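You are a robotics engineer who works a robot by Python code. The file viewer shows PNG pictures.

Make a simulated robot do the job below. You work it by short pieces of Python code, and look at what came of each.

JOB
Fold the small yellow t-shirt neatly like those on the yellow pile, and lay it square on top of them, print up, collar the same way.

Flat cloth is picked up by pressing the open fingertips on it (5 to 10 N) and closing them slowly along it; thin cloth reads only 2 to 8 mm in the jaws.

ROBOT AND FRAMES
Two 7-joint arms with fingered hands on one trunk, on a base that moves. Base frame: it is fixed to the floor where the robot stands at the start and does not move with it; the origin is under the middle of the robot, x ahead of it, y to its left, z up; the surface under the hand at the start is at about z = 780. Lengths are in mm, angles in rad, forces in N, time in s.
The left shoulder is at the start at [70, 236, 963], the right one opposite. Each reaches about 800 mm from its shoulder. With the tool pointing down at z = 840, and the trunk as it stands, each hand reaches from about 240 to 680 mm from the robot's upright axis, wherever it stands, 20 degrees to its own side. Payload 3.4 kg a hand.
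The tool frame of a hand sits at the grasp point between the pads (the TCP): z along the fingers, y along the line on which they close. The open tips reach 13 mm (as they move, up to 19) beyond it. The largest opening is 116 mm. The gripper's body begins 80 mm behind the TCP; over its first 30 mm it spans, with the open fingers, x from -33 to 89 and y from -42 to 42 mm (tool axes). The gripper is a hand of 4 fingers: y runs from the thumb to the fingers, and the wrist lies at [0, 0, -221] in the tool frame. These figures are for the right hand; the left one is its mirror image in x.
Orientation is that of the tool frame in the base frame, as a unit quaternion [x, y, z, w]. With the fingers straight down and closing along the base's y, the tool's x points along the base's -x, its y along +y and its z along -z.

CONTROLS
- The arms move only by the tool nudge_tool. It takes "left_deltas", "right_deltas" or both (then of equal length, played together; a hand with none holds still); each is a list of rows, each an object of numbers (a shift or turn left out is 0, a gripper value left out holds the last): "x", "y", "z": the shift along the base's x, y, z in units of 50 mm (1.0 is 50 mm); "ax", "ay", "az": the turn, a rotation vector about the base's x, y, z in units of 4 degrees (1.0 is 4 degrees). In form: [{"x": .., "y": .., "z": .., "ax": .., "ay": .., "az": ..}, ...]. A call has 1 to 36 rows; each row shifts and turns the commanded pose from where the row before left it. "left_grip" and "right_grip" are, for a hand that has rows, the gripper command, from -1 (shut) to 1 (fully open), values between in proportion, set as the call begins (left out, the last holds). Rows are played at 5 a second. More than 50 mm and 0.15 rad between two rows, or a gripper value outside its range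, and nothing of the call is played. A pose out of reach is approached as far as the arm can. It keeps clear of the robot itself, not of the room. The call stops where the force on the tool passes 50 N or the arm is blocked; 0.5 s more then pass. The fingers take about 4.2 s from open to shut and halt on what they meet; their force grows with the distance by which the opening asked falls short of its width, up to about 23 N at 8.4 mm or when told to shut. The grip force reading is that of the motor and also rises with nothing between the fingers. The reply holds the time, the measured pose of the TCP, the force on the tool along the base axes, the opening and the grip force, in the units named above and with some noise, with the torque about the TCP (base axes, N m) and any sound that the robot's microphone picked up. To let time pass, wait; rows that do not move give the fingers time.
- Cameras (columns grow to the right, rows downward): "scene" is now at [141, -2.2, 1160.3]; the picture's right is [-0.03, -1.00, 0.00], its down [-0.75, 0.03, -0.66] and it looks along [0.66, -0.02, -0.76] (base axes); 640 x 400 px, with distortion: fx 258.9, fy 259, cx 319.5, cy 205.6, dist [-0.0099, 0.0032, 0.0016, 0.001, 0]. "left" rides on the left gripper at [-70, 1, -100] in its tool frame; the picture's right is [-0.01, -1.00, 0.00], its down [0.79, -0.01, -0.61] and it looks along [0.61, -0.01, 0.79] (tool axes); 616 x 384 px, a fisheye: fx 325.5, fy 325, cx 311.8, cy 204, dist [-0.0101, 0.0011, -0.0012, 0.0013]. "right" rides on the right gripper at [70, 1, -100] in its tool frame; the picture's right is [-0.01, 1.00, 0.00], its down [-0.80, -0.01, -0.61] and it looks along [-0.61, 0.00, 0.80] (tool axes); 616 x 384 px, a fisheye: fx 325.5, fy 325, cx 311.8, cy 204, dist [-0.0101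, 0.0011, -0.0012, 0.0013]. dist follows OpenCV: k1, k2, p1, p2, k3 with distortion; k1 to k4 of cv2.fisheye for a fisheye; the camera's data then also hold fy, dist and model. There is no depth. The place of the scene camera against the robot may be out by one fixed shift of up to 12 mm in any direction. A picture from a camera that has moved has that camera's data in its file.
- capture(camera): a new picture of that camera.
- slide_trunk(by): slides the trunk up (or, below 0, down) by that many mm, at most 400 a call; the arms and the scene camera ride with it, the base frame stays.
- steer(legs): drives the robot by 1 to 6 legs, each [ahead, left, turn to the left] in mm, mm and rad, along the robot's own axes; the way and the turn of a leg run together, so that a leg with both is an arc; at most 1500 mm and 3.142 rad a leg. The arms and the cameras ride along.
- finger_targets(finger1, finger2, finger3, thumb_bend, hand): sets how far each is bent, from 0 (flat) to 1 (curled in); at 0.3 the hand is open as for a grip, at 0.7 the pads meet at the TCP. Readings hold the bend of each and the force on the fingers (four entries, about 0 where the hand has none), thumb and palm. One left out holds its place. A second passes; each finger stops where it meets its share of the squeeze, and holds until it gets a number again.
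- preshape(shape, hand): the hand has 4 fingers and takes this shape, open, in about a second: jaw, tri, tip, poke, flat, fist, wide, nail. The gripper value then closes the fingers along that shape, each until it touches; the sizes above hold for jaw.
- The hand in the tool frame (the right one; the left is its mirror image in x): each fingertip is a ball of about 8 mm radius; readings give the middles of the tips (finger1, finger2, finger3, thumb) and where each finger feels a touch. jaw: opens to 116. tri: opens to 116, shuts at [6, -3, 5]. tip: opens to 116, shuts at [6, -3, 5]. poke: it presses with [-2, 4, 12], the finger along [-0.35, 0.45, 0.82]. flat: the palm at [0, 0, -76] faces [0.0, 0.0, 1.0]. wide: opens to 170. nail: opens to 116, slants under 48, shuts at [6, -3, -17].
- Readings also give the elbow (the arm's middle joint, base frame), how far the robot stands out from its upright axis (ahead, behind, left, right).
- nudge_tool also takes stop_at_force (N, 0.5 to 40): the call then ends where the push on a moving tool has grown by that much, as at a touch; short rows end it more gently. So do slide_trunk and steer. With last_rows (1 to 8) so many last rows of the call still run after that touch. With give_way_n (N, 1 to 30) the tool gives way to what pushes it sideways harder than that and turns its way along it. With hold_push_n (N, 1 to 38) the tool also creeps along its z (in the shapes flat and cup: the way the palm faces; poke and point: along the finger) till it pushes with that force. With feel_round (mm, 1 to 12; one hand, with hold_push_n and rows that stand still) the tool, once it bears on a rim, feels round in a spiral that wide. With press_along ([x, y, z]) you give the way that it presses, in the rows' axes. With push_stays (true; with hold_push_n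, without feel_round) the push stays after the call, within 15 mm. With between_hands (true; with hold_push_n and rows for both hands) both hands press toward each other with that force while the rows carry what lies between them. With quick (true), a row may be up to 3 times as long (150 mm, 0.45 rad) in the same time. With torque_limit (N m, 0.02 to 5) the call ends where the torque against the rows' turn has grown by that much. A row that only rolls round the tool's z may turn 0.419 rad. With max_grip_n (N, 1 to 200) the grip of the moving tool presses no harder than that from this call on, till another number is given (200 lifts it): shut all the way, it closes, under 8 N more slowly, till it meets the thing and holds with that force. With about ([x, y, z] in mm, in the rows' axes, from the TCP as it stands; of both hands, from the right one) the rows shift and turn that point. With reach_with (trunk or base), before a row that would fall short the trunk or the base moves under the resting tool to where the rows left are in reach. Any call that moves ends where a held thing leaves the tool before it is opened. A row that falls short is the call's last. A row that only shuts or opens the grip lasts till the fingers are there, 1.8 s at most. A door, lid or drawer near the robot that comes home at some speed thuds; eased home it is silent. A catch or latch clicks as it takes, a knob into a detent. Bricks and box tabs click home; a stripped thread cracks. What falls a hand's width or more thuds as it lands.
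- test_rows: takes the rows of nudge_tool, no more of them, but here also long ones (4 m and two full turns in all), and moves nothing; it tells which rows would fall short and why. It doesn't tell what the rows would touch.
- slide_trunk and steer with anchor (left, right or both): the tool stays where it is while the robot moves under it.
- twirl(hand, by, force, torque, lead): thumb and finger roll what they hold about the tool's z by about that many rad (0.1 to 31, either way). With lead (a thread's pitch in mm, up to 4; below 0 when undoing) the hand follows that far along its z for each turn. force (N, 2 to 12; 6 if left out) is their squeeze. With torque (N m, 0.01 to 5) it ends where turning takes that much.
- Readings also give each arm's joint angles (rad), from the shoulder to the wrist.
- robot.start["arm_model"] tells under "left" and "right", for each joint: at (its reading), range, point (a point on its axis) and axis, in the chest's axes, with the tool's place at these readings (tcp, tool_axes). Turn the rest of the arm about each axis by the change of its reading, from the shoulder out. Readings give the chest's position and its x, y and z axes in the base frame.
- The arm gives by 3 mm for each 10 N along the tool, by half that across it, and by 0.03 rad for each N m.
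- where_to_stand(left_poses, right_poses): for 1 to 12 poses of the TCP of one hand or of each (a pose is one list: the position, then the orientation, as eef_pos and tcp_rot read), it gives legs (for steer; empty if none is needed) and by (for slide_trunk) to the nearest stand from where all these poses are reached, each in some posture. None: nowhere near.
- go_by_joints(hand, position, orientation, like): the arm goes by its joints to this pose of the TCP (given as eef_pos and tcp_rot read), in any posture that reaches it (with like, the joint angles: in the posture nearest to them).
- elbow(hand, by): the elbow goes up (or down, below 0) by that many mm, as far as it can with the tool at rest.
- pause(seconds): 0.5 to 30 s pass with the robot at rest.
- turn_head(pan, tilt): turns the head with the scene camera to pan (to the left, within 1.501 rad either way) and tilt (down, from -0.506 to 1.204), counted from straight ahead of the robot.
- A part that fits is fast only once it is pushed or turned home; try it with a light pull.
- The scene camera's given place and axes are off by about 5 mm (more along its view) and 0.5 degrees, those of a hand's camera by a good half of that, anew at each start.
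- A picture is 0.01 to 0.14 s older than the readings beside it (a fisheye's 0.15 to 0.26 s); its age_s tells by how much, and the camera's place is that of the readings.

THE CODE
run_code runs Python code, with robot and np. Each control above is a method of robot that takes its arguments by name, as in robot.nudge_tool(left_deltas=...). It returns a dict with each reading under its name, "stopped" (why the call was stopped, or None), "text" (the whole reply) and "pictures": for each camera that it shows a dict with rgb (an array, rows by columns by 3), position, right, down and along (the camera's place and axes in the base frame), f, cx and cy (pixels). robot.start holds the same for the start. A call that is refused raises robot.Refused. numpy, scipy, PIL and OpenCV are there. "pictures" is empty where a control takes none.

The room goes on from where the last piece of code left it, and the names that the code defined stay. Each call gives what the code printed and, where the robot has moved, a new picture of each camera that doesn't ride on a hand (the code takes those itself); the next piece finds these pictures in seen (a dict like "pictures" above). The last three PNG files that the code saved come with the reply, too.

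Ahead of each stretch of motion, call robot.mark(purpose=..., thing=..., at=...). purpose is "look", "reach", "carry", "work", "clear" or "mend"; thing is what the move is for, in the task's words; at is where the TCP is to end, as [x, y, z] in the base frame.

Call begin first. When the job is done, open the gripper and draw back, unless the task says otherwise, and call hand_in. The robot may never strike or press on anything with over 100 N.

Request:
begin()

```text
The code runs in /workdir/runs/start0.
time_s: 0.0
left_eef_pos: [347.0, 221.9, 1109.7]
left_tcp_rot: [0.001, 1.0, 0.0, -0.001]
left_contact_force: [0.0, 0.0, 0.0]
left_moment: [0.0, 0.0, 0.0]
left_finger_gap: 115.9
left_grip_force: 0.1
left_shape: jaw
left_bend: [0.3, 0.3, 0.3, 0.3]
left_finger forces: [0.1, 0.0, 0.0, 0.0, 0.0, 0.0]
left_fingertips: [[-19.7, 65.5, 5.1], [19.4, 65.9, 4.9], [19.4, -66.0, 5.0], [-19.1, -66.4, 4.9]]
left_joint angles: [2.906, 0.675, -2.15, 1.511, -0.625, 2.011, -0.826]
left_elbow: [139.0, 389.0, 1182.1]
right_eef_pos: [538.8, -121.5, 1054.1]
right_tcp_rot: [0.0, 1.0, -0.001, 0.0]
right_contact_force: [0.0, 0.0, 0.0]
right_moment: [0.0, 0.0, 0.0]
right_finger_gap: 115.9
right_grip_force: 0.0
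right_shape: jaw
right_bend: [0.3, 0.3, 0.3, 0.3]
right_finger forces: [0.0, 0.1, 0.0, 0.0, 0.1, 0.0]
right_fingertips: [[19.4, 66.7, 5.0], [-18.9, 66.1, 5.3], [-18.2, -66.1, 4.0], [18.7, -65.9, 4.8]]
right_joint angles: [2.272, 0.044, -1.988, 0.508, 2.239, -2.009, -1.107]
right_elbow: [287.0, -222.0, 1132.0]
trunk travel left (down, up): [-470.0, 470.0]
robot x, y, heading: [-4.6, 0.3, -0.0]
stands out: [590.0, 260.0, 470.0, 300.0]
chest position: [2.4, 0.6, 963.3]
chest axes: [[1.0, 0.0, -0.0025], [0.0, 1.0, -0.0006], [0.0025, 0.0006, 1.0]]
head pan, tilt: [-0.033, 0.853]
at 0 s; pictures: scene
```

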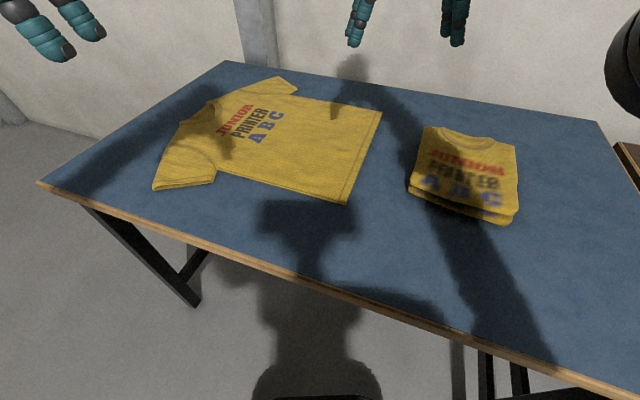

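```python
import cv2, numpy as np
from PIL import Image
print(robot.start.keys())
for k,v in robot.start.items():
    if k not in('pictures','text'): print(k, v)
P={}
for c in ['scene','left','right']:
    r=robot.capture(camera=c)
    p=r['pictures'][c]
    P[c]=p
    print(c,{k:v for k,v in p.items() if k!='rgb'})
    Image.fromarray(p['rgb']).resize((p['rgb'].shape[1]*2,p['rgb'].shape[0]*2),Image.LANCZOS).save(c+'.png')
```

```text
dict_keys(['stopped', 'text', 'time_s', 'left_eef_pos', 'left_tcp_rot', 'left_contact_force', 'left_moment', 'left_finger_gap', 'left_grip_force', 'left_shape', 'left_bend', 'left_finger forces', 'left_fingertips', 'left_joint angles', 'left_elbow', 'right_eef_pos', 'right_tcp_rot', 'right_contact_force', 'right_moment', 'right_finger_gap', 'right_grip_force', 'right_shape', 'right_bend', 'right_finger forces', 'right_fingertips', 'right_joint angles', 'right_elbow', 'trunk travel left (down, up)', 'robot x, y, heading', 'stands out', 'chest position', 'chest axes', 'head pan, tilt', 'pictures', 'arm_model'])
stopped None
time_s 0.0
left_eef_pos [347.0, 221.9, 1109.7]
left_tcp_rot [0.001, 1.0, 0.0, -0.001]
left_contact_force [0.0, 0.0, 0.0]
left_moment [0.0, 0.0, 0.0]
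left_finger_gap 115.9
left_grip_force 0.1
left_shape jaw
left_bend [0.3, 0.3, 0.3, 0.3]
left_finger forces [0.1, 0.0, 0.0, 0.0, 0.0, 0.0]
left_fingertips [[-19.7, 65.5, 5.1], [19.4, 65.9, 4.9], [19.4, -66.0, 5.0], [-19.1, -66.4, 4.9]]
left_joint angles [2.906, 0.675, -2.15, 1.511, -0.625, 2.011, -0.826]
left_elbow [139.0, 389.0, 1182.1]
right_eef_pos [538.8, -121.5, 1054.1]
right_tcp_rot [0.0, 1.0, -0.001, 0.0]
right_contact_force [0.0, 0.0, 0.0]
right_moment [0.0, 0.0, 0.0]
right_finger_gap 115.9
right_grip_force 0.0
right_shape jaw
right_bend [0.3, 0.3, 0.3, 0.3]
right_finger forces [0.0, 0.1, 0.0, 0.0, 0.1, 0.0]
right_fingertips [[19.4, 66.7, 5.0], [-18.9, 66.1, 5.3], [-18.2, -66.1, 4.0], [18.7, -65.9, 4.8]]
right_joint angles [2.272, 0.044, -1.988, 0.508, 2.239, -2.009, -1.107]
right_elbow [287.0, -222.0, 1132.0]
trunk travel left (down, up) [-470.0, 470.0]
robot x, y, heading [-4.6, 0.3, -0.0]
stands out [590.0, 260.0, 470.0, 300.0]
chest position [2.4, 0.6, 963.3]
chest axes [[1.0, 0.0, -0.0025], [0.0, 1.0, -0.0006], [0.0025, 0.0006, 1.0]]
head pan, tilt [-0.033, 0.853]
arm_model {'left': {'at': [2.90615, 0.67632, -2.14955, 1.51093, -0.62448, 2.01114, -0.82554], 'range': [[-1.15192, 2.96706], [-0.40143, 2.56563], [-2.56563, 2.56563], [0.03491, 2.51327], [-2.86234, 2.86234], [-2.00713, 2.00713], [-3.00197, 3.00197]], 'point': [[67.6, 168.6, 0.4], [67.6, 235.5, 0.4], [82.4, 286.8, 62.7], [135.5, 387.8, 219.0], [203.9, 347.1, 281.7], [340.7, 220.3, 370.0], [340.9, 220.4, 315.0]], 'axis': [[0.0, -1.0, -0.0006], [-0.973, -0.0001, 0.2308], [-0.18, -0.6254, -0.7592], [0.7355, 0.4269, -0.5261], [-0.6628, 0.6145, -0.4279], [0.6789, 0.7342, 0.0029], [-0.0033, -0.0009, 1.0]], 'slides': [False, False, False, False, False, False, False], 'tcp': [341.5, 220.5, 148.6], 'tool_axes':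 [[-1.0, 0.001, -0.0033], [0.001, 1.0, 0.0009], [0.0033, 0.0009, -1.0]]}, 'right': {'at': [2.27277, 0.04381, -1.98845, 0.50824, 2.23943, -2.00887, -1.10654], 'range': [[-1.15192, 2.96706], [-0.40143, 2.56563], [-2.56563, 2.56563], [0.03491, 2.51327], [-2.86234, 2.86234], [-2.00713, 2.00713], [-3.00197, 3.00197]], 'point': [[67.6, -169.8, 0.2], [67.6, -236.7, 0.1], [130.1, -240.3, 53.2], [284.2, -222.6, 168.9], [365.9, -206.7, 226.6], [532.6, -122.9, 314.8], [532.9, -122.9, 259.8]], 'axis': [[0.0, -1.0, -0.0006], [0.6476, 0.0005, -0.762], [0.7613, -0.0442, 0.6469], [-0.5784, 0.4048, 0.7082], [0.8077, 0.406, 0.4276], [0.4483, -0.8939, 0.0018], [0.0042, 0.0001, -1.0]], 'slides': [False, False, False, False, False, False, False], 'tcp': [533.5, -122.9, 93.4], 'tool_axes': [[-1.0, -0.0006, -0.0042], [-0.0006, 1.0, 0.0001], [0.0042, 0.0001, -1.0]]}}
scene {'position': array([ 141. ,   -2.2, 1160.3]), 'right': array([-3.380e-02, -9.994e-01,  7.000e-04]), 'down': array([-0.7549,  0.0251, -0.6554]), 'along': array([ 0.655 , -0.0227, -0.7553]), 'f': 258.9, 'cx': 319.5, 'cy': 205.6, 'fy': 259.0, 'dist': array([-0.0099,  0.0032,  0.0016,  0.001 ,  0.    ]), 'model': 'radial', 'age_s': 0.112}
left {'position': array([ 416.3,  223.7, 1209.6]), 'right': array([ 8.7e-03, -1.0e+00,  5.0e-04]), 'down': array([-0.7937, -0.0067,  0.6082]), 'along': array([-0.6082, -0.0057, -0.7937]), 'f': 325.5, 'cx': 311.8, 'cy': 204.0, 'fy': 325.0, 'dist': array([-0.0101,  0.0011, -0.0012,  0.0013]), 'model': 'fisheye', 'age_s': 0.213}
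right {'position': array([ 470.1, -120. , 1153.5]), 'right': array([ 0.0077,  1.    , -0.0013]), 'down': array([ 0.7956, -0.0053,  0.6059]), 'along': array([ 0.6059, -0.0057, -0.7956]), 'f': 325.5, 'cx': 311.8, 'cy': 204.0, 'fy': 325.0, 'dist': array([-0.0101,  0.0011, -0.0012,  0.0013]), 'model': 'fisheye', 'age_s': 0.238}
at 0 s; pictures: scene.png, left.png, right.png
```

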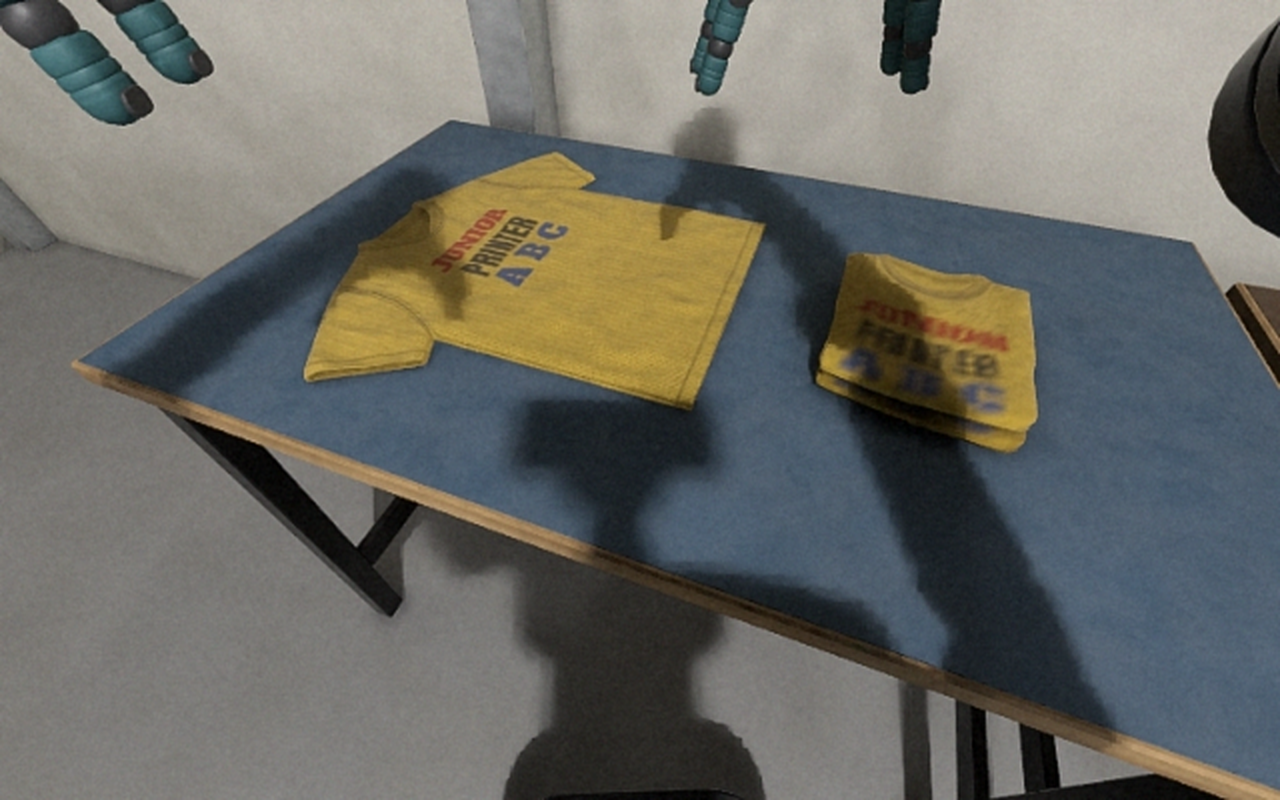

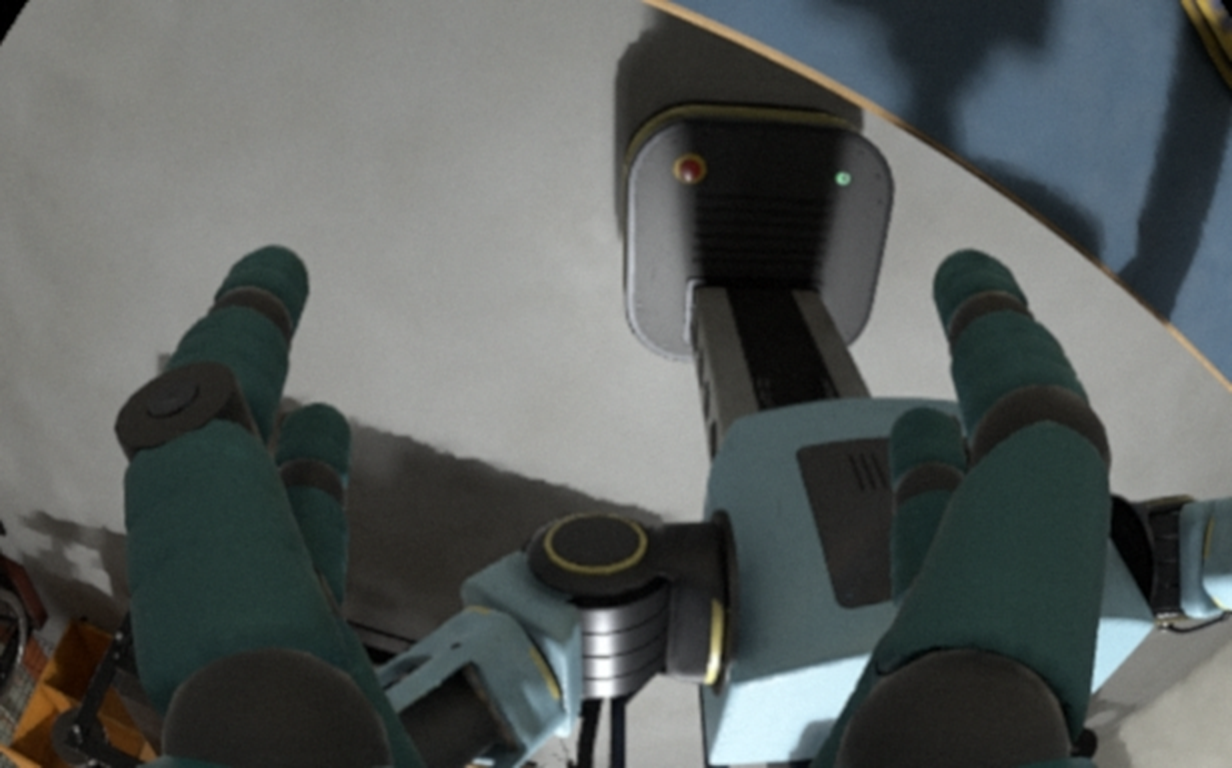

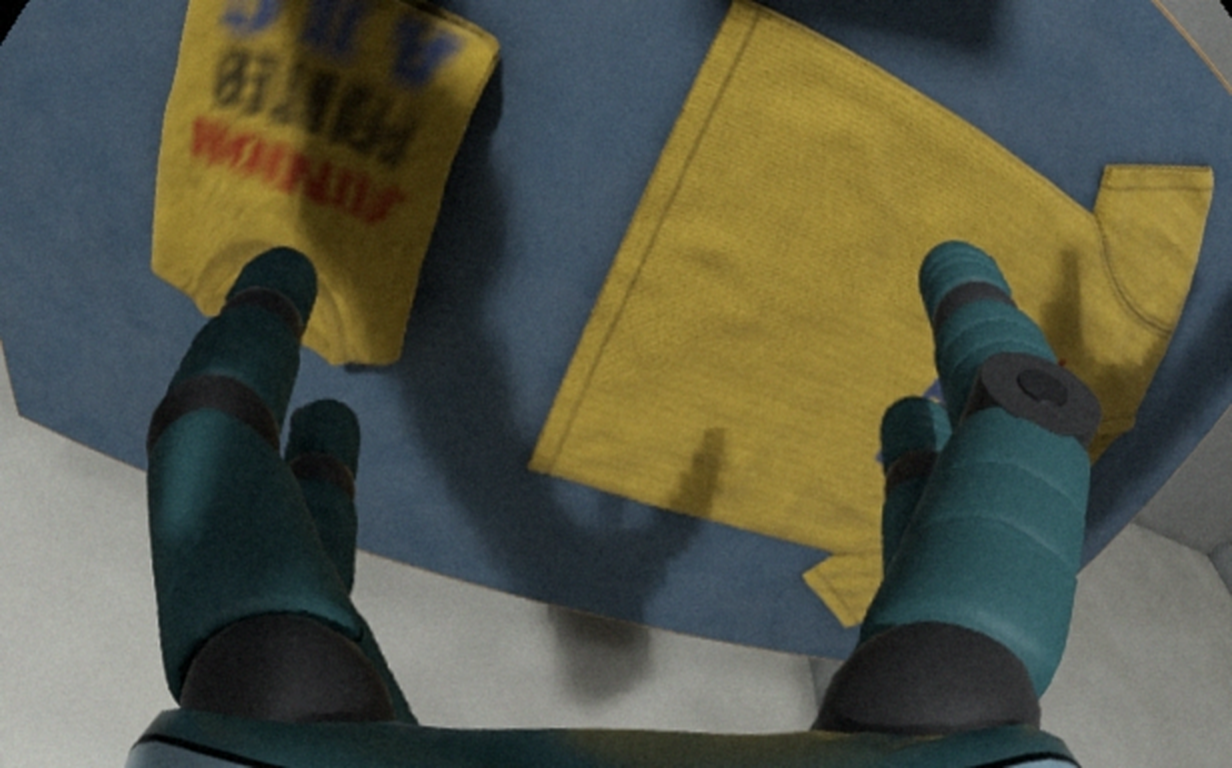

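```python
def proj(p,X):
    X=np.atleast_2d(np.asarray(X,float))
    d=X-p['position']
    x=d@p['right']; y=d@p['down']; z=d@p['along']
    k=p['dist']
    if p['model']=='fisheye':
        r=np.hypot(x,y); th=np.arctan2(r,z)
        td=th*(1+k[0]*th**2+k[1]*th**4+k[2]*th**6+k[3]*th**8)
        s=td/np.maximum(r,1e-9)
        u=p['cx']+p['f']*x*s; v=p['cy']+p['fy']*y*s
        bad=th>1.45
    else:
        zz=np.maximum(z,1e-6)
        a=x/zz;b=y/zz;r2=a*a+b*b
        rad=1+k[0]*r2+k[1]*r2**2+k[4]*r2**3
        u=p['cx']+p['f']*(a*rad+2*k[2]*a*b+k[3]*(r2+2*a*a))
        v=p['cy']+p['fy']*(b*rad+k[2]*(r2+2*b*b)+2*k[3]*a*b)
        bad=(z<=1)|(r2>4)
    u=np.where(bad,-1e4,u); v=np.where(bad,-1e4,v)
    return np.stack([u,v],-1)
def ray(p,uv):
    uv=np.atleast_2d(np.asarray(uv,float))
    K=np.array([[p['f'],0,p['cx']],[0,p['fy'],p['cy']],[0,0,1]])
    if p['model']=='fisheye':
        a=(uv[:,0]-p['cx'])/p['f']; b=(uv[:,1]-p['cy'])/p['fy']
        td=np.hypot(a,b); th=td.copy(); k=p['dist']
        for i in range(20):
            th=td/(1+k[0]*th**2+k[1]*th**4+k[2]*th**6+k[3]*th**8)
        s=np.sin(th)/np.maximum(td,1e-9)
        d=np.stack([a*s,b*s,np.cos(th)],-1)
    else:
        n=cv2.undistortPoints(uv.reshape(-1,1,2),K,np.array(p['dist'])).reshape(-1,2)
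        d=np.c_[n,np.ones(len(n))]
    D=d[:,0:1]*p['right']+d[:,1:2]*p['down']+d[:,2:3]*p['along']
    return D/np.linalg.norm(D,axis=1,keepdims=True)
def onz(p,uv,z=780):
    D=ray(p,uv); t=(z-p['position'][2])/D[:,2]
    return p['position']+D*t[:,None]
def tri(obs):
    A=np.zeros((3,3));b=np.zeros(3)
    for p,uv in obs:
        d=ray(p,uv)[0]; M=np.eye(3)-np.outer(d,d); A+=M; b+=M@p['position']
    X=np.linalg.solve(A,b)
    return X,[np.linalg.norm((np.eye(3)-np.outer(ray(p,uv)[0],ray(p,uv)[0]))@(X-p['position'])) for p,uv in obs]
def ortho(p,z=780,x0=100,x1=1200,y0=-700,y1=800,s=1.0,name=None,grid=100):
    xs=np.arange(x1,x0,-1/s); ys=np.arange(y1,y0,-1/s)
    XX,YY=np.meshgrid(xs,ys,indexing='ij')
    uv=proj(p,np.c_[XX.ravel(),YY.ravel(),np.full(XX.size,z)])
    im=cv2.remap(p['rgb'],uv[:,0].reshape(XX.shape).astype('f4'),uv[:,1].reshape(XX.shape).astype('f4'),cv2.INTER_CUBIC)
    im=np.ascontiguousarray(im)
    if grid:
        ov=im.copy()
        for x in np.arange(np.ceil(x0/grid)*grid,x1,grid):
            r=int((x1-x)*s); cv2.line(ov,(0,r),(im.shape[1],r),(255,255,255),1); cv2.putText(im,str(int(x)),(2,r-2),0,0.45,(255,255,255),1); cv2.putText(ov,str(int(x)),(2,r-2),0,0.45,(255,255,255),1)
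        for y in np.arange(np.ceil(y0/grid)*grid,y1,grid):
            c=int((y1-y)*s); cv2.line(ov,(c,0),(c,im.shape[0]),(255,255,255),1); cv2.putText(im,str(int(y)),(c+2,12),0,0.45,(255,255,255),1); cv2.putText(ov,str(int(y)),(c+2,12),0,0.45,(255,255,255),1)
        im=cv2.addWeighted(im,0.7,ov,0.3,0)
    if name: Image.fromarray(im).save(name)
    return im
ortho(P['scene'],name='o_scene.png',s=0.9);ortho(P['right'],name='o_right.png',s=0.9)
# triangulate
S=P['scene'];R=P['right']
def h(u,v): return ((u+0.5)/2-0.5,(v+0.5)/2-0.5)
for n,a,b in [('hem far',(765,224),(529,467)),('hem near',(692,408),(735,0)),('armpit near',(434,341),(1095,214)),('sleeve near a',(427,366),(1106,165)),('sleeve near b',(306,381),(1213,168)),('sleeve far a',(595,179),(803,575)),('sleeve far b',(556,152),(848,627)),('pile far left',(849,254),(401,361)),('pile far right',(1030,292),(152,268)),('table far right',(1192,242),(20,413))]:
    X,e=tri([(S,h(*a)),(R,h(*b))]); print(n,X.round(1),np.round(e,1),onz(S,h(*a))[0].round(),onz(R,h(*b))[0].round())
```

```text
hem far [ 801.4 -197.1  790.4] [1.8 1.8] [ 819. -204.  780.] [ 812. -198.  780.]
hem near [474.9 -62.8 780.3] [2.5 2.5] [474. -65. 780.] [476. -60. 780.]
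armpit near [579.9 210.1 783.4] [1.7 1.7] [582. 210. 780.] [582. 215. 780.]
sleeve near a [542.5 209.8 781.7] [2. 2.] [542. 209. 780.] [544. 214. 780.]
sleeve near b [521.6 326.9 784.8] [1.9 1.9] [525. 329. 780.] [523. 336. 780.]
sleeve far a [936.8  39.7 794.2] [0.3 0.3] [967.  41. 780.] [956.  46. 780.]
sleeve far b [1023.5  105.4  800.1] [0.1 0.1] [1072.  111.  780.] [1055.  118.  780.]
pile far left [ 689.6 -271.7  811.6] [4.1 4.1] [ 739. -301.  780.] [ 711. -281.  780.]
pile far right [ 606.6 -452.3  810.8] [3.6 3.6] [ 650. -498.  780.] [ 619. -477.  780.]
table far right [ 764.5 -789.4  771.8] [4.8 4.8] [ 756. -783.  780.] [ 756. -766.  780.]
at 0 s; pictures: o_scene.png, o_right.png
```

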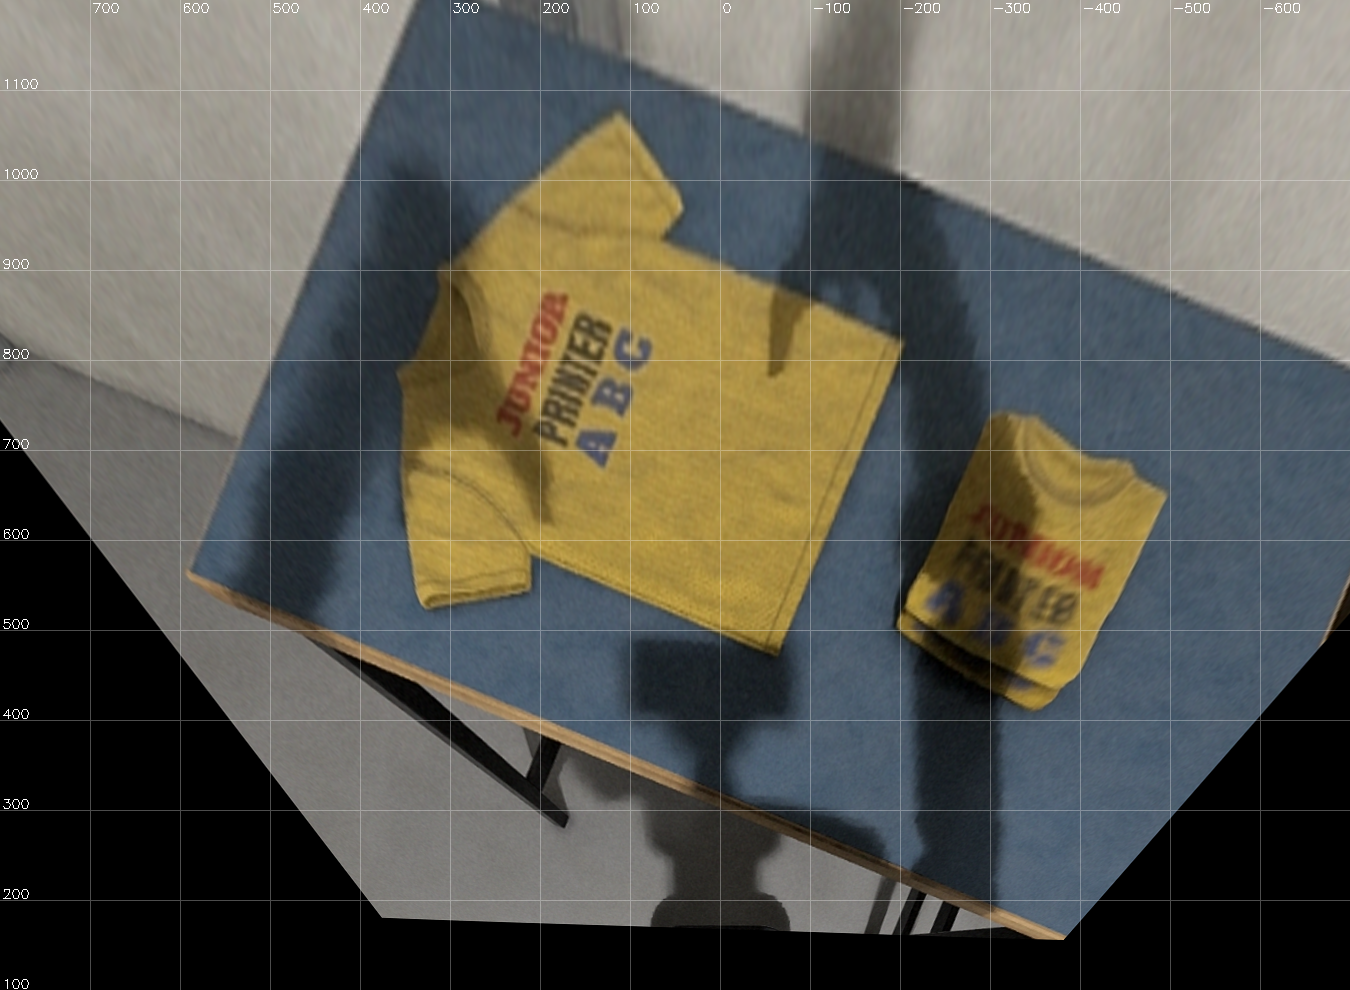

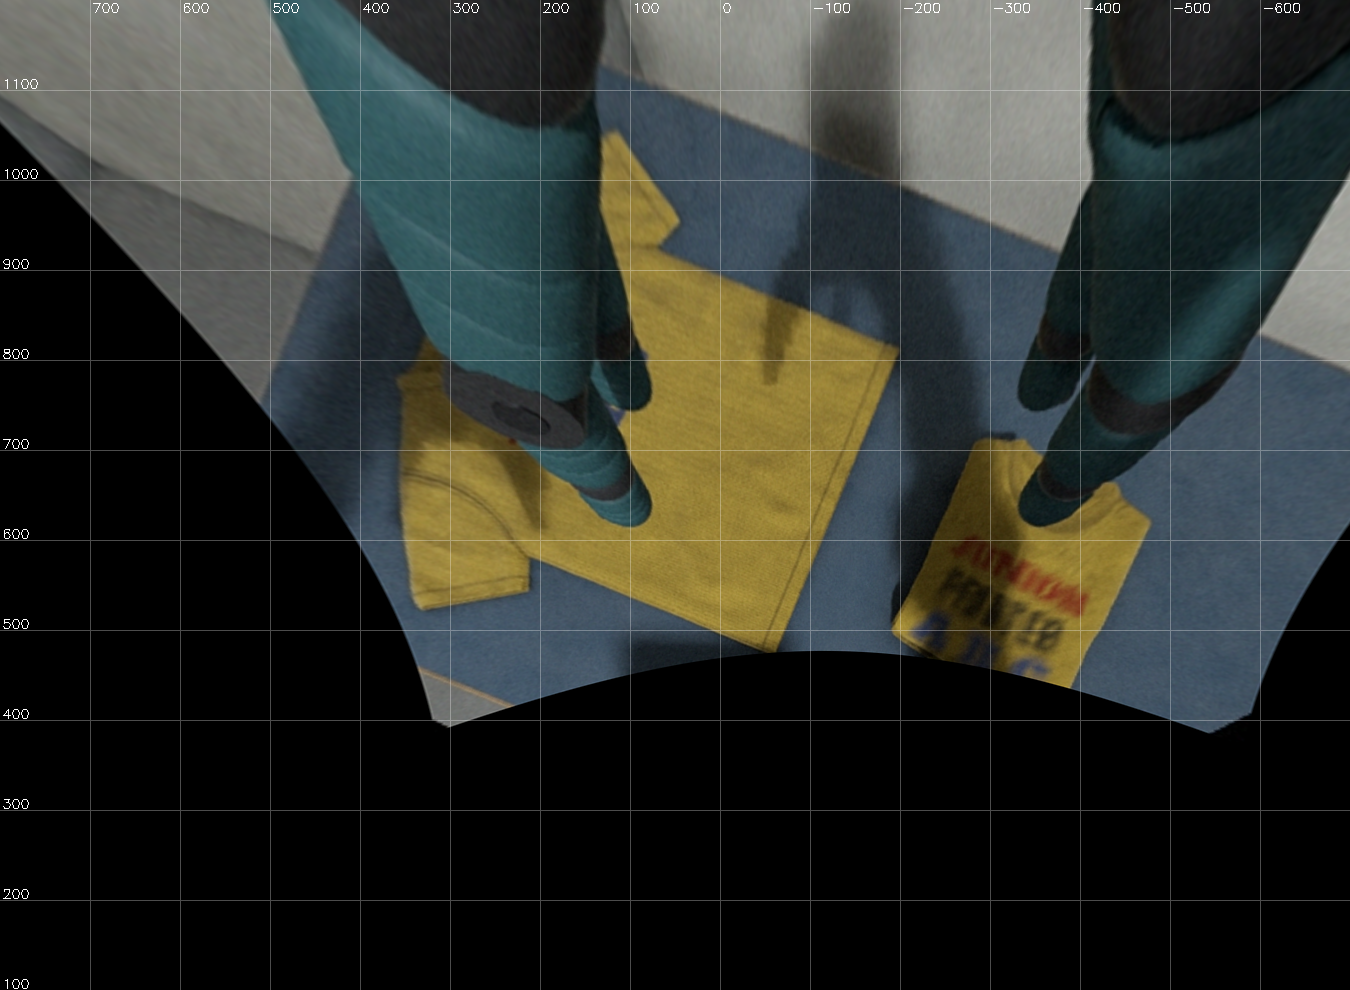

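```python
def cap(c,n=6):
    ps=[robot.capture(camera=c)['pictures'][c] for i in range(n)]
    p=dict(ps[-1]); p['rgb']=np.mean([q['rgb'].astype(float) for q in ps],0).round().astype('u1')
    for k in('position','right','down','along'): p[k]=np.mean([q[k] for q in ps],0)
    return p
def zoom(p,box,s,name,g=1.0):
    im=Image.fromarray((255*(p['rgb']/255.)**g).astype('u1')).crop(box); im=im.resize((int(im.width*s),int(im.height*s)),Image.BICUBIC); im.save(name)
S0=cap('scene',10);R0=cap('right',10)
zoom(S0,(390,110,540,240),8,'a.png',0.7)
zoom(S0,(140,65,400,215),5,'b.png',0.8)
zoom(R0,(60,0,400,250),4,'c.png',0.7)
```

```text
at 0 s; pictures: a.png, b.png, c.png
```

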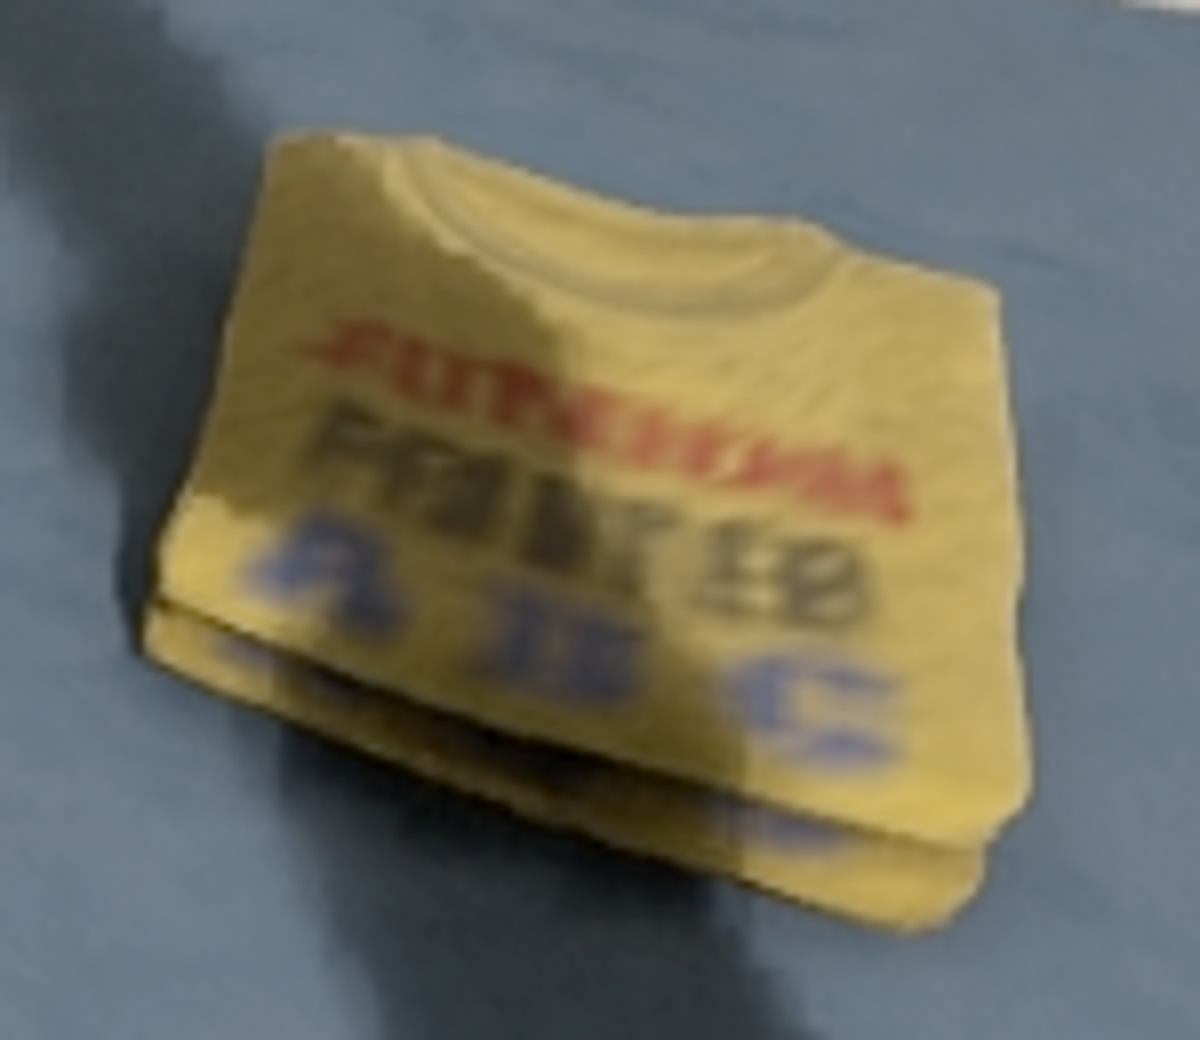

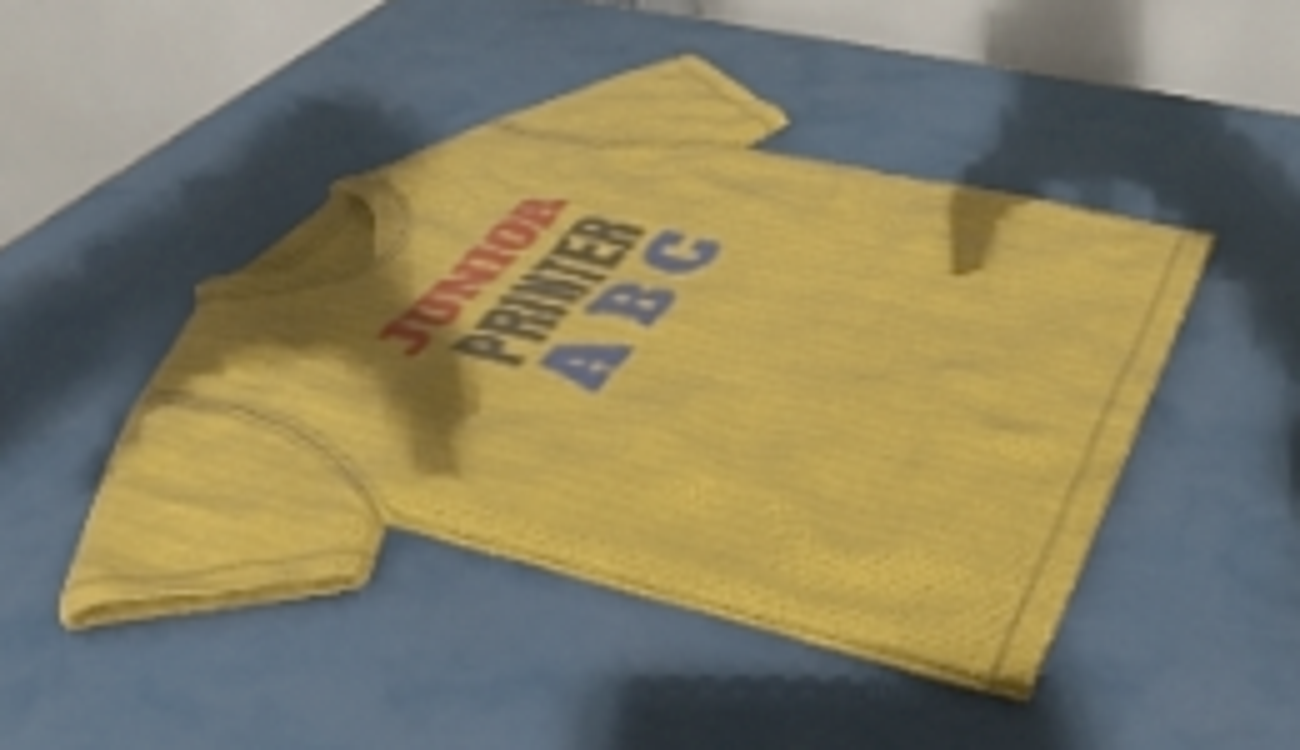

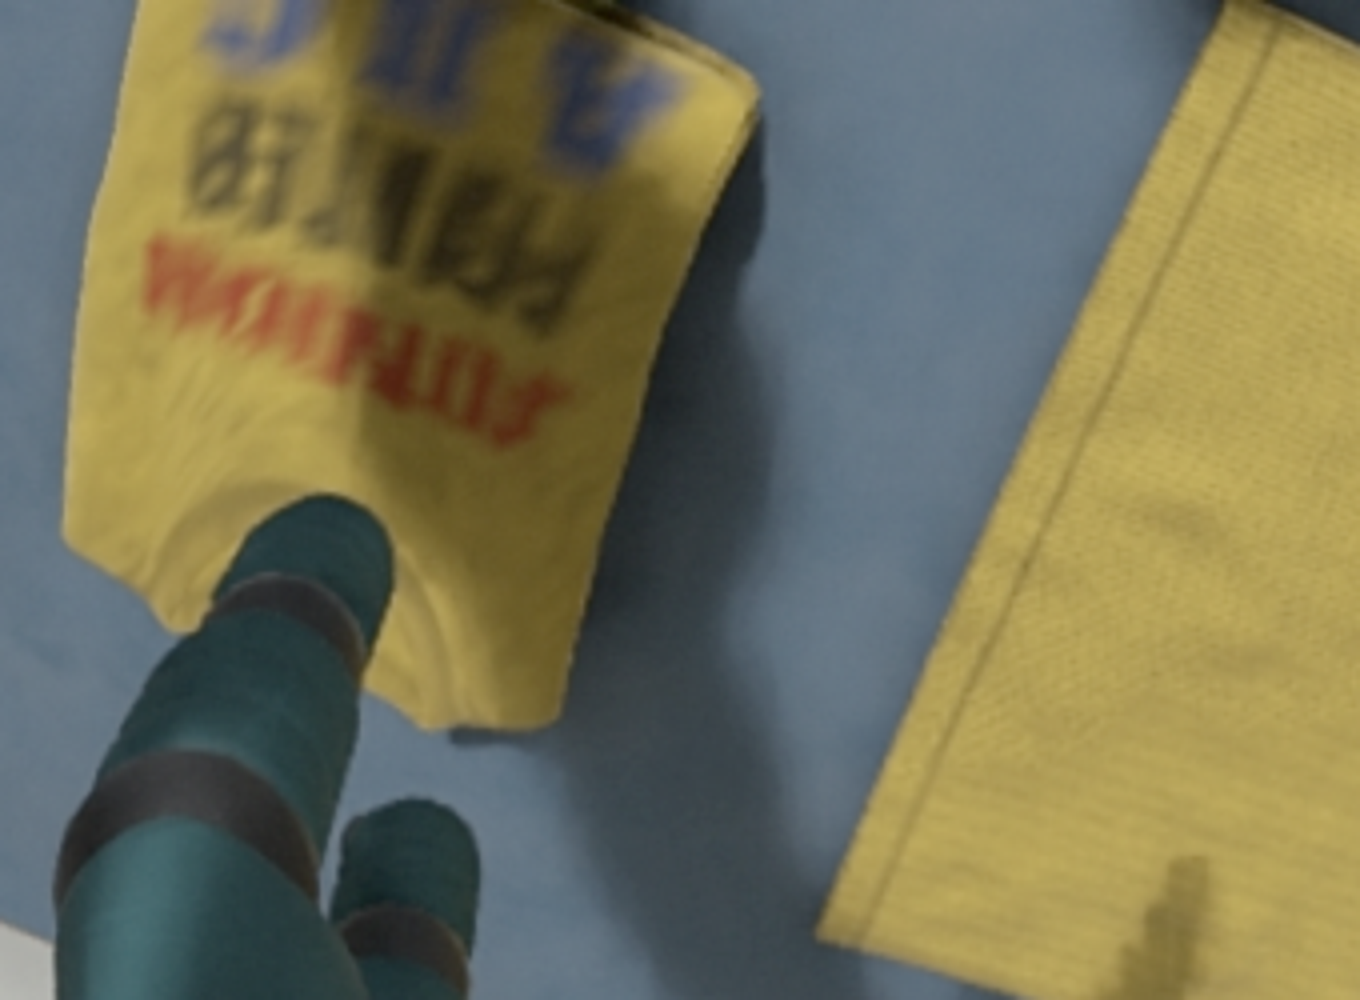

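```python
from scipy.spatial.transform import Rotation as Rot
from scipy.optimize import least_squares
TH=np.radians(-22.5)
U=np.array([np.cos(TH),np.sin(TH),0]);V=np.array([-np.sin(TH),np.cos(TH),0]);Z=np.array([0,0,1.])
def T(X): X=np.asarray(X,float); return np.stack([X@U,X@V,X[...,2]],-1)
def B(t): t=np.asarray(t,float); return t[...,0:1]*U+t[...,1:2]*V+t[...,2:3]*Z
def orthoT(p,z=785,u0=250,u1=1050,v0=-350,v1=800,s=1.2,name=None,grid=50,g=0.8):
    us=np.arange(u1,u0,-1/s); vs=np.arange(v1,v0,-1/s)
    XX,YY=np.meshgrid(us,vs,indexing='ij')
    uv=proj(p,B(np.c_[XX.ravel(),YY.ravel(),np.full(XX.size,z)]))
    im=cv2.remap((255*(p['rgb']/255.)**g).astype('u1'),uv[:,0].reshape(XX.shape).astype('f4'),uv[:,1].reshape(XX.shape).astype('f4'),cv2.INTER_CUBIC)
    if grid:
        ov=im.copy()
        for x in np.arange(np.ceil(u0/grid)*grid,u1,grid):
            r=int(round((u1-x)*s)); cv2.line(ov,(0,r),(im.shape[1],r),(255,255,255),1)
            for q in(im,ov): cv2.putText(q,str(int(x)),(2,r-2),0,0.42,(255,255,255),1)
        for y in np.arange(np.ceil(v0/grid)*grid,v1,grid):
            c=int(round((v1-y)*s)); cv2.line(ov,(c,0),(c,im.shape[0]),(255,255,255),1)
            for q in(im,ov): cv2.putText(q,str(int(y)),(c+2,12),0,0.42,(255,255,255),1)
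        im=cv2.addWeighted(im,0.72,ov,0.28,0)
    if name: Image.fromarray(im).save(name)
    return im
orthoT(S0,name='a.png');orthoT(R0,name='b.png')
for n,uv in [('left leg foot',(197,307)),('wall foot',(30,121)),('wall foot2',(100,139))]: print(n,T(onz(S0,uv,0))[0].round())
AM=robot.start['arm_model']
def fk(hand,q,all=False):
    m=AM[hand]; Rm=np.eye(3); t=np.zeros(3); pts=[]
    for i in range(7):
        a=np.array(m['axis'][i]); a=a/np.linalg.norm(a); p=np.array(m['point'][i])
        pts.append(Rm@p+t)
        Ri=Rot.from_rotvec(a*(q[i]-m['at'][i])).as_matrix()
        t=t+Rm@(p-Ri@p); Rm=Rm@Ri
    P_=Rm@np.array(m['tcp'])+t; Rt=Rm@np.array(m['tool_axes']).T
    return (P_,Rt,np.array(pts)) if all else (P_,Rt)
for hnd in('left','right'):
    print(hnd,fk(hnd,np.zeros(7),True))
```

```text
left leg foot [326. 705.   0.]
wall foot [1104. 3022.    0.]
wall foot2 [1118. 2234.    0.]
left (array([  69.48261204,  235.86466821, -797.90939085]), array([[ 2.90039566e-06,  9.99997673e-01,  2.54556122e-03],
       [ 1.00000582e+00, -7.16403165e-06,  5.09765640e-04],
       [ 5.08874725e-04,  2.54224534e-03, -1.00000248e+00]]), array([[ 6.76000000e+01,  1.68600000e+02,  4.00000000e-01],
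       [ 6.75906364e+01,  2.35499952e+02,  4.79172556e-01],
       [ 6.77725609e+01,  2.35524482e+02, -8.15695100e+01],
       [ 9.68682338e+01,  2.35677572e+02, -2.72890493e+02],
       [ 6.84183457e+01,  2.35779966e+02, -3.70137258e+02],
       [ 6.89480328e+01,  2.35852374e+02, -5.76508487e+02],
       [ 6.91087396e+01,  2.35830772e+02, -6.31508703e+02]]))
right (array([  69.43271284, -236.23266462, -798.16319817]), array([[-5.17980669e-05,  9.99996900e-01,  2.56029914e-03],
       [ 1.00000890e+00,  5.02650041e-05,  4.34145726e-04],
       [ 4.34074606e-04,  2.56281905e-03, -1.00000545e+00]]), array([[ 6.76000000e+01, -1.69800000e+02,  2.00000000e-01],
       [ 6.75542928e+01, -2.36700059e+02,  1.98513122e-01],
       [ 6.77439302e+01, -2.36623692e+02, -8.18915484e+01],
       [ 9.68459841e+01, -2.36501915e+02, -2.73201887e+02],
       [ 6.83529768e+01, -2.36498522e+02, -3.70387990e+02],
       [ 6.88232350e+01, -2.36391827e+02, -5.76762255e+02],
       [ 6.90232658e+01, -2.36403795e+02, -6.31762708e+02]]))
at 0 s; pictures: a.png, b.png
```

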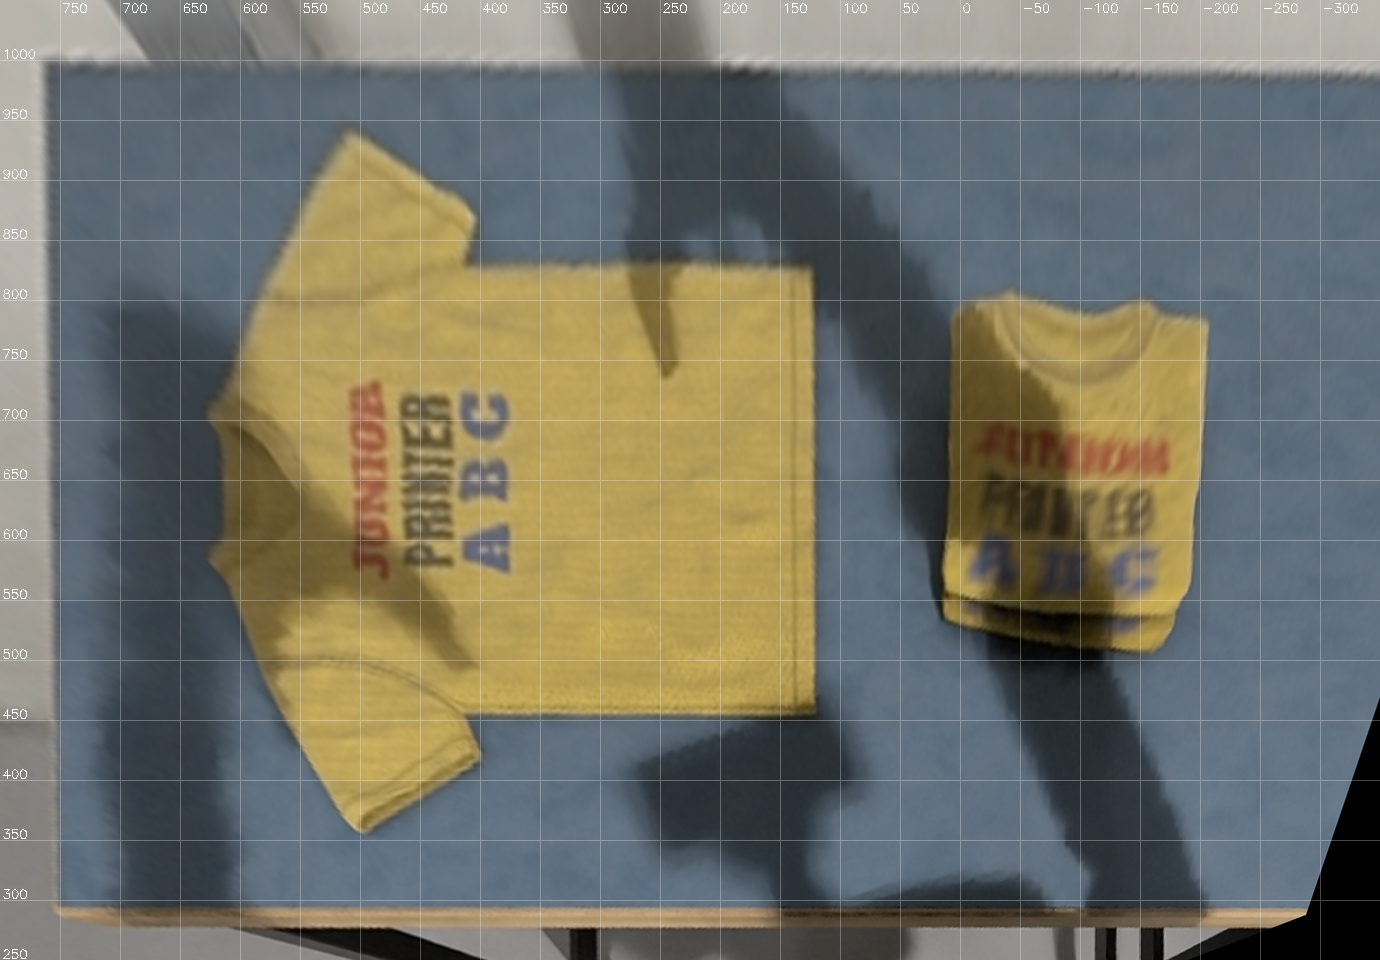

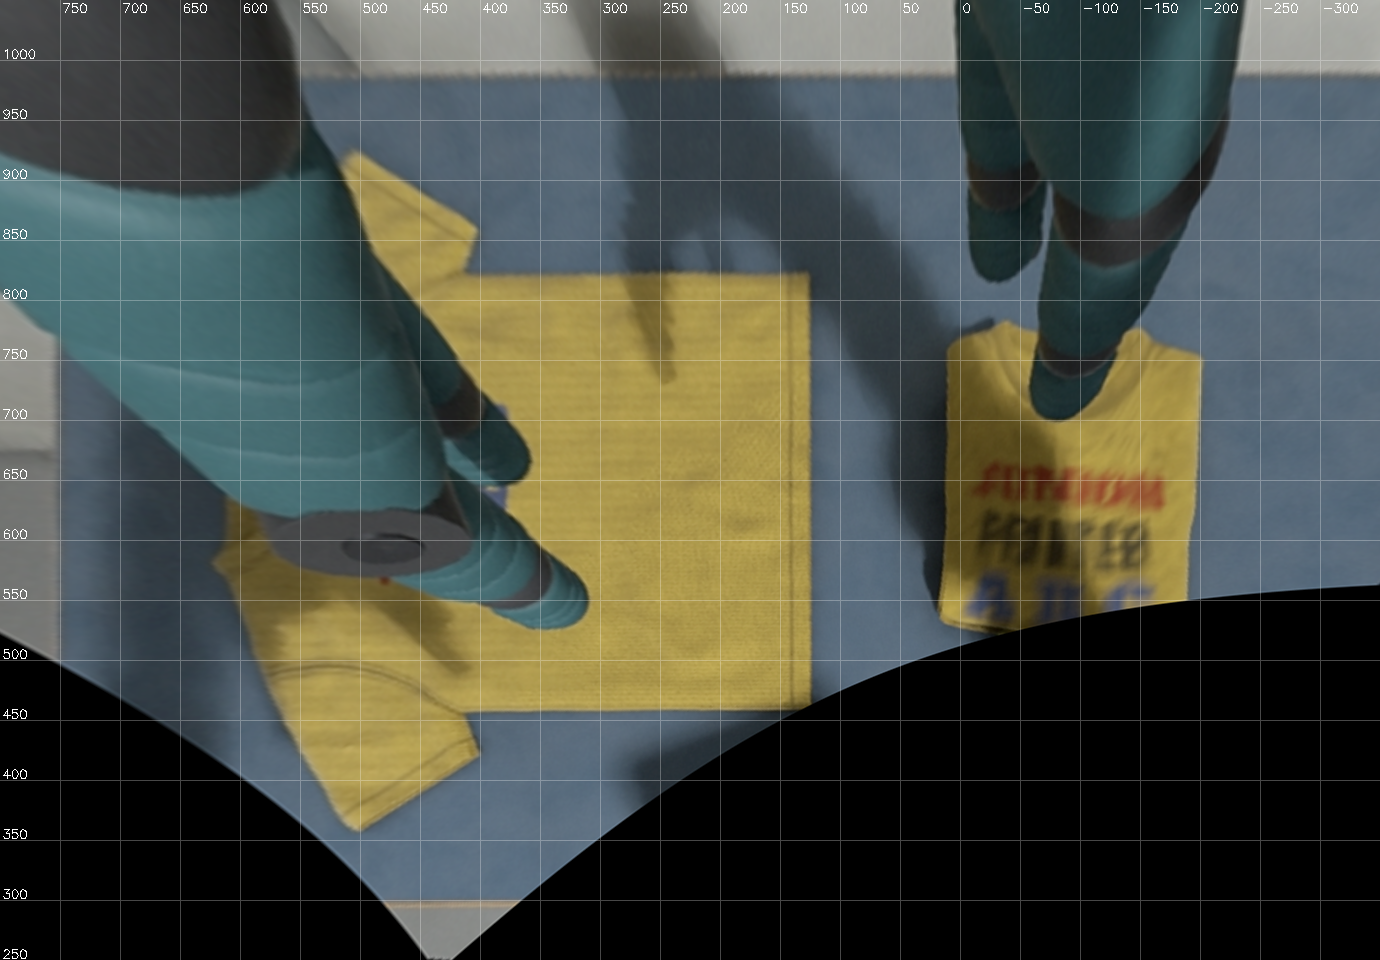

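```python
ims=[np.hstack([orthoT(p,z=z,u0=470,u1=820,v0=-230,v1=50,s=1.6) for z in(805,815,825)]) for p in(S0,R0)]
Image.fromarray(np.vstack(ims)).save('a.png')
def toolR(yaw,tilt=0,lean=0):
    # in robot axes: yaw 0 = start orientation; tilt>0 fingers point ahead; lean>0 fingers point left
    R0_=np.diag([-1.,1,-1])
    return Rot.from_rotvec([np.radians(lean),0,0]).as_matrix()@Rot.from_rotvec([0,-np.radians(tilt),0]).as_matrix()@Rot.from_rotvec([0,0,np.radians(yaw)]).as_matrix()@R0_
def ik(hand,p,Rt,q0,w=0.3):
    rg=np.array(AM[hand]['range']); mid=rg.mean(1); half=(rg[:,1]-rg[:,0])/2
    def f(q):
        P_,R_=fk(hand,q)
        return np.r_[(P_-p),300*Rot.from_matrix(R_@Rt.T).as_rotvec(),w*(q-q0),2*((q-mid)/half)**6]
    r=least_squares(f,np.clip(q0,rg[:,0]+1e-3,rg[:,1]-1e-3),bounds=(rg[:,0],rg[:,1]),max_nfev=60)
    return r.x,np.linalg.norm(r.fun[:6])
qL=np.array(robot.start['left_joint angles']);qR=np.array(robot.start['right_joint angles'])
rng=np.random.default_rng(0)
def sols(hand,p,Rt,n=14):
    rg=np.array(AM[hand]['range']); out=[]
    for i in range(n):
        q,e=ik(hand,np.array(p,float),Rt,rng.uniform(rg[:,0],rg[:,1]),w=0.0)
        if e<1.5 and all(np.abs(q-o).max()>0.5 for o in out): out.append(q)
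    return out
np.set_printoptions(precision=2,suppress=True,linewidth=170)
for hand,p in(('left',[490,208,-370]),('right',[490,-208,-370])):
    for q in sols(hand,p,toolR(90)): print(hand,q,'elbow',fk(hand,q,True)[2][3].round())
```

```text
left [ 1.09  0.76 -1.39  1.57  1.23 -1.42 -2.34] elbow [263. 404. -94.]
left [ 1.28  0.77 -1.65  1.57 -1.78  1.3   0.84] elbow [274. 405. -62.]
right [ 1.14  0.77 -1.45  1.57  1.26 -1.39 -2.33] elbow [ 266. -406.  -86.]
right [ 1.29  0.77 -1.65  1.57 -1.78  1.3   0.84] elbow [ 275. -406.  -62.]
right [ 0.42 -0.33  0.22  1.57  2.73  1.91 -0.22] elbow [ 200. -154. -226.]
right [ 0.91  0.72 -1.13  1.57 -2.05  1.54  0.75] elbow [ 252. -397. -127.]
at 0 s; pictures: a.png
```

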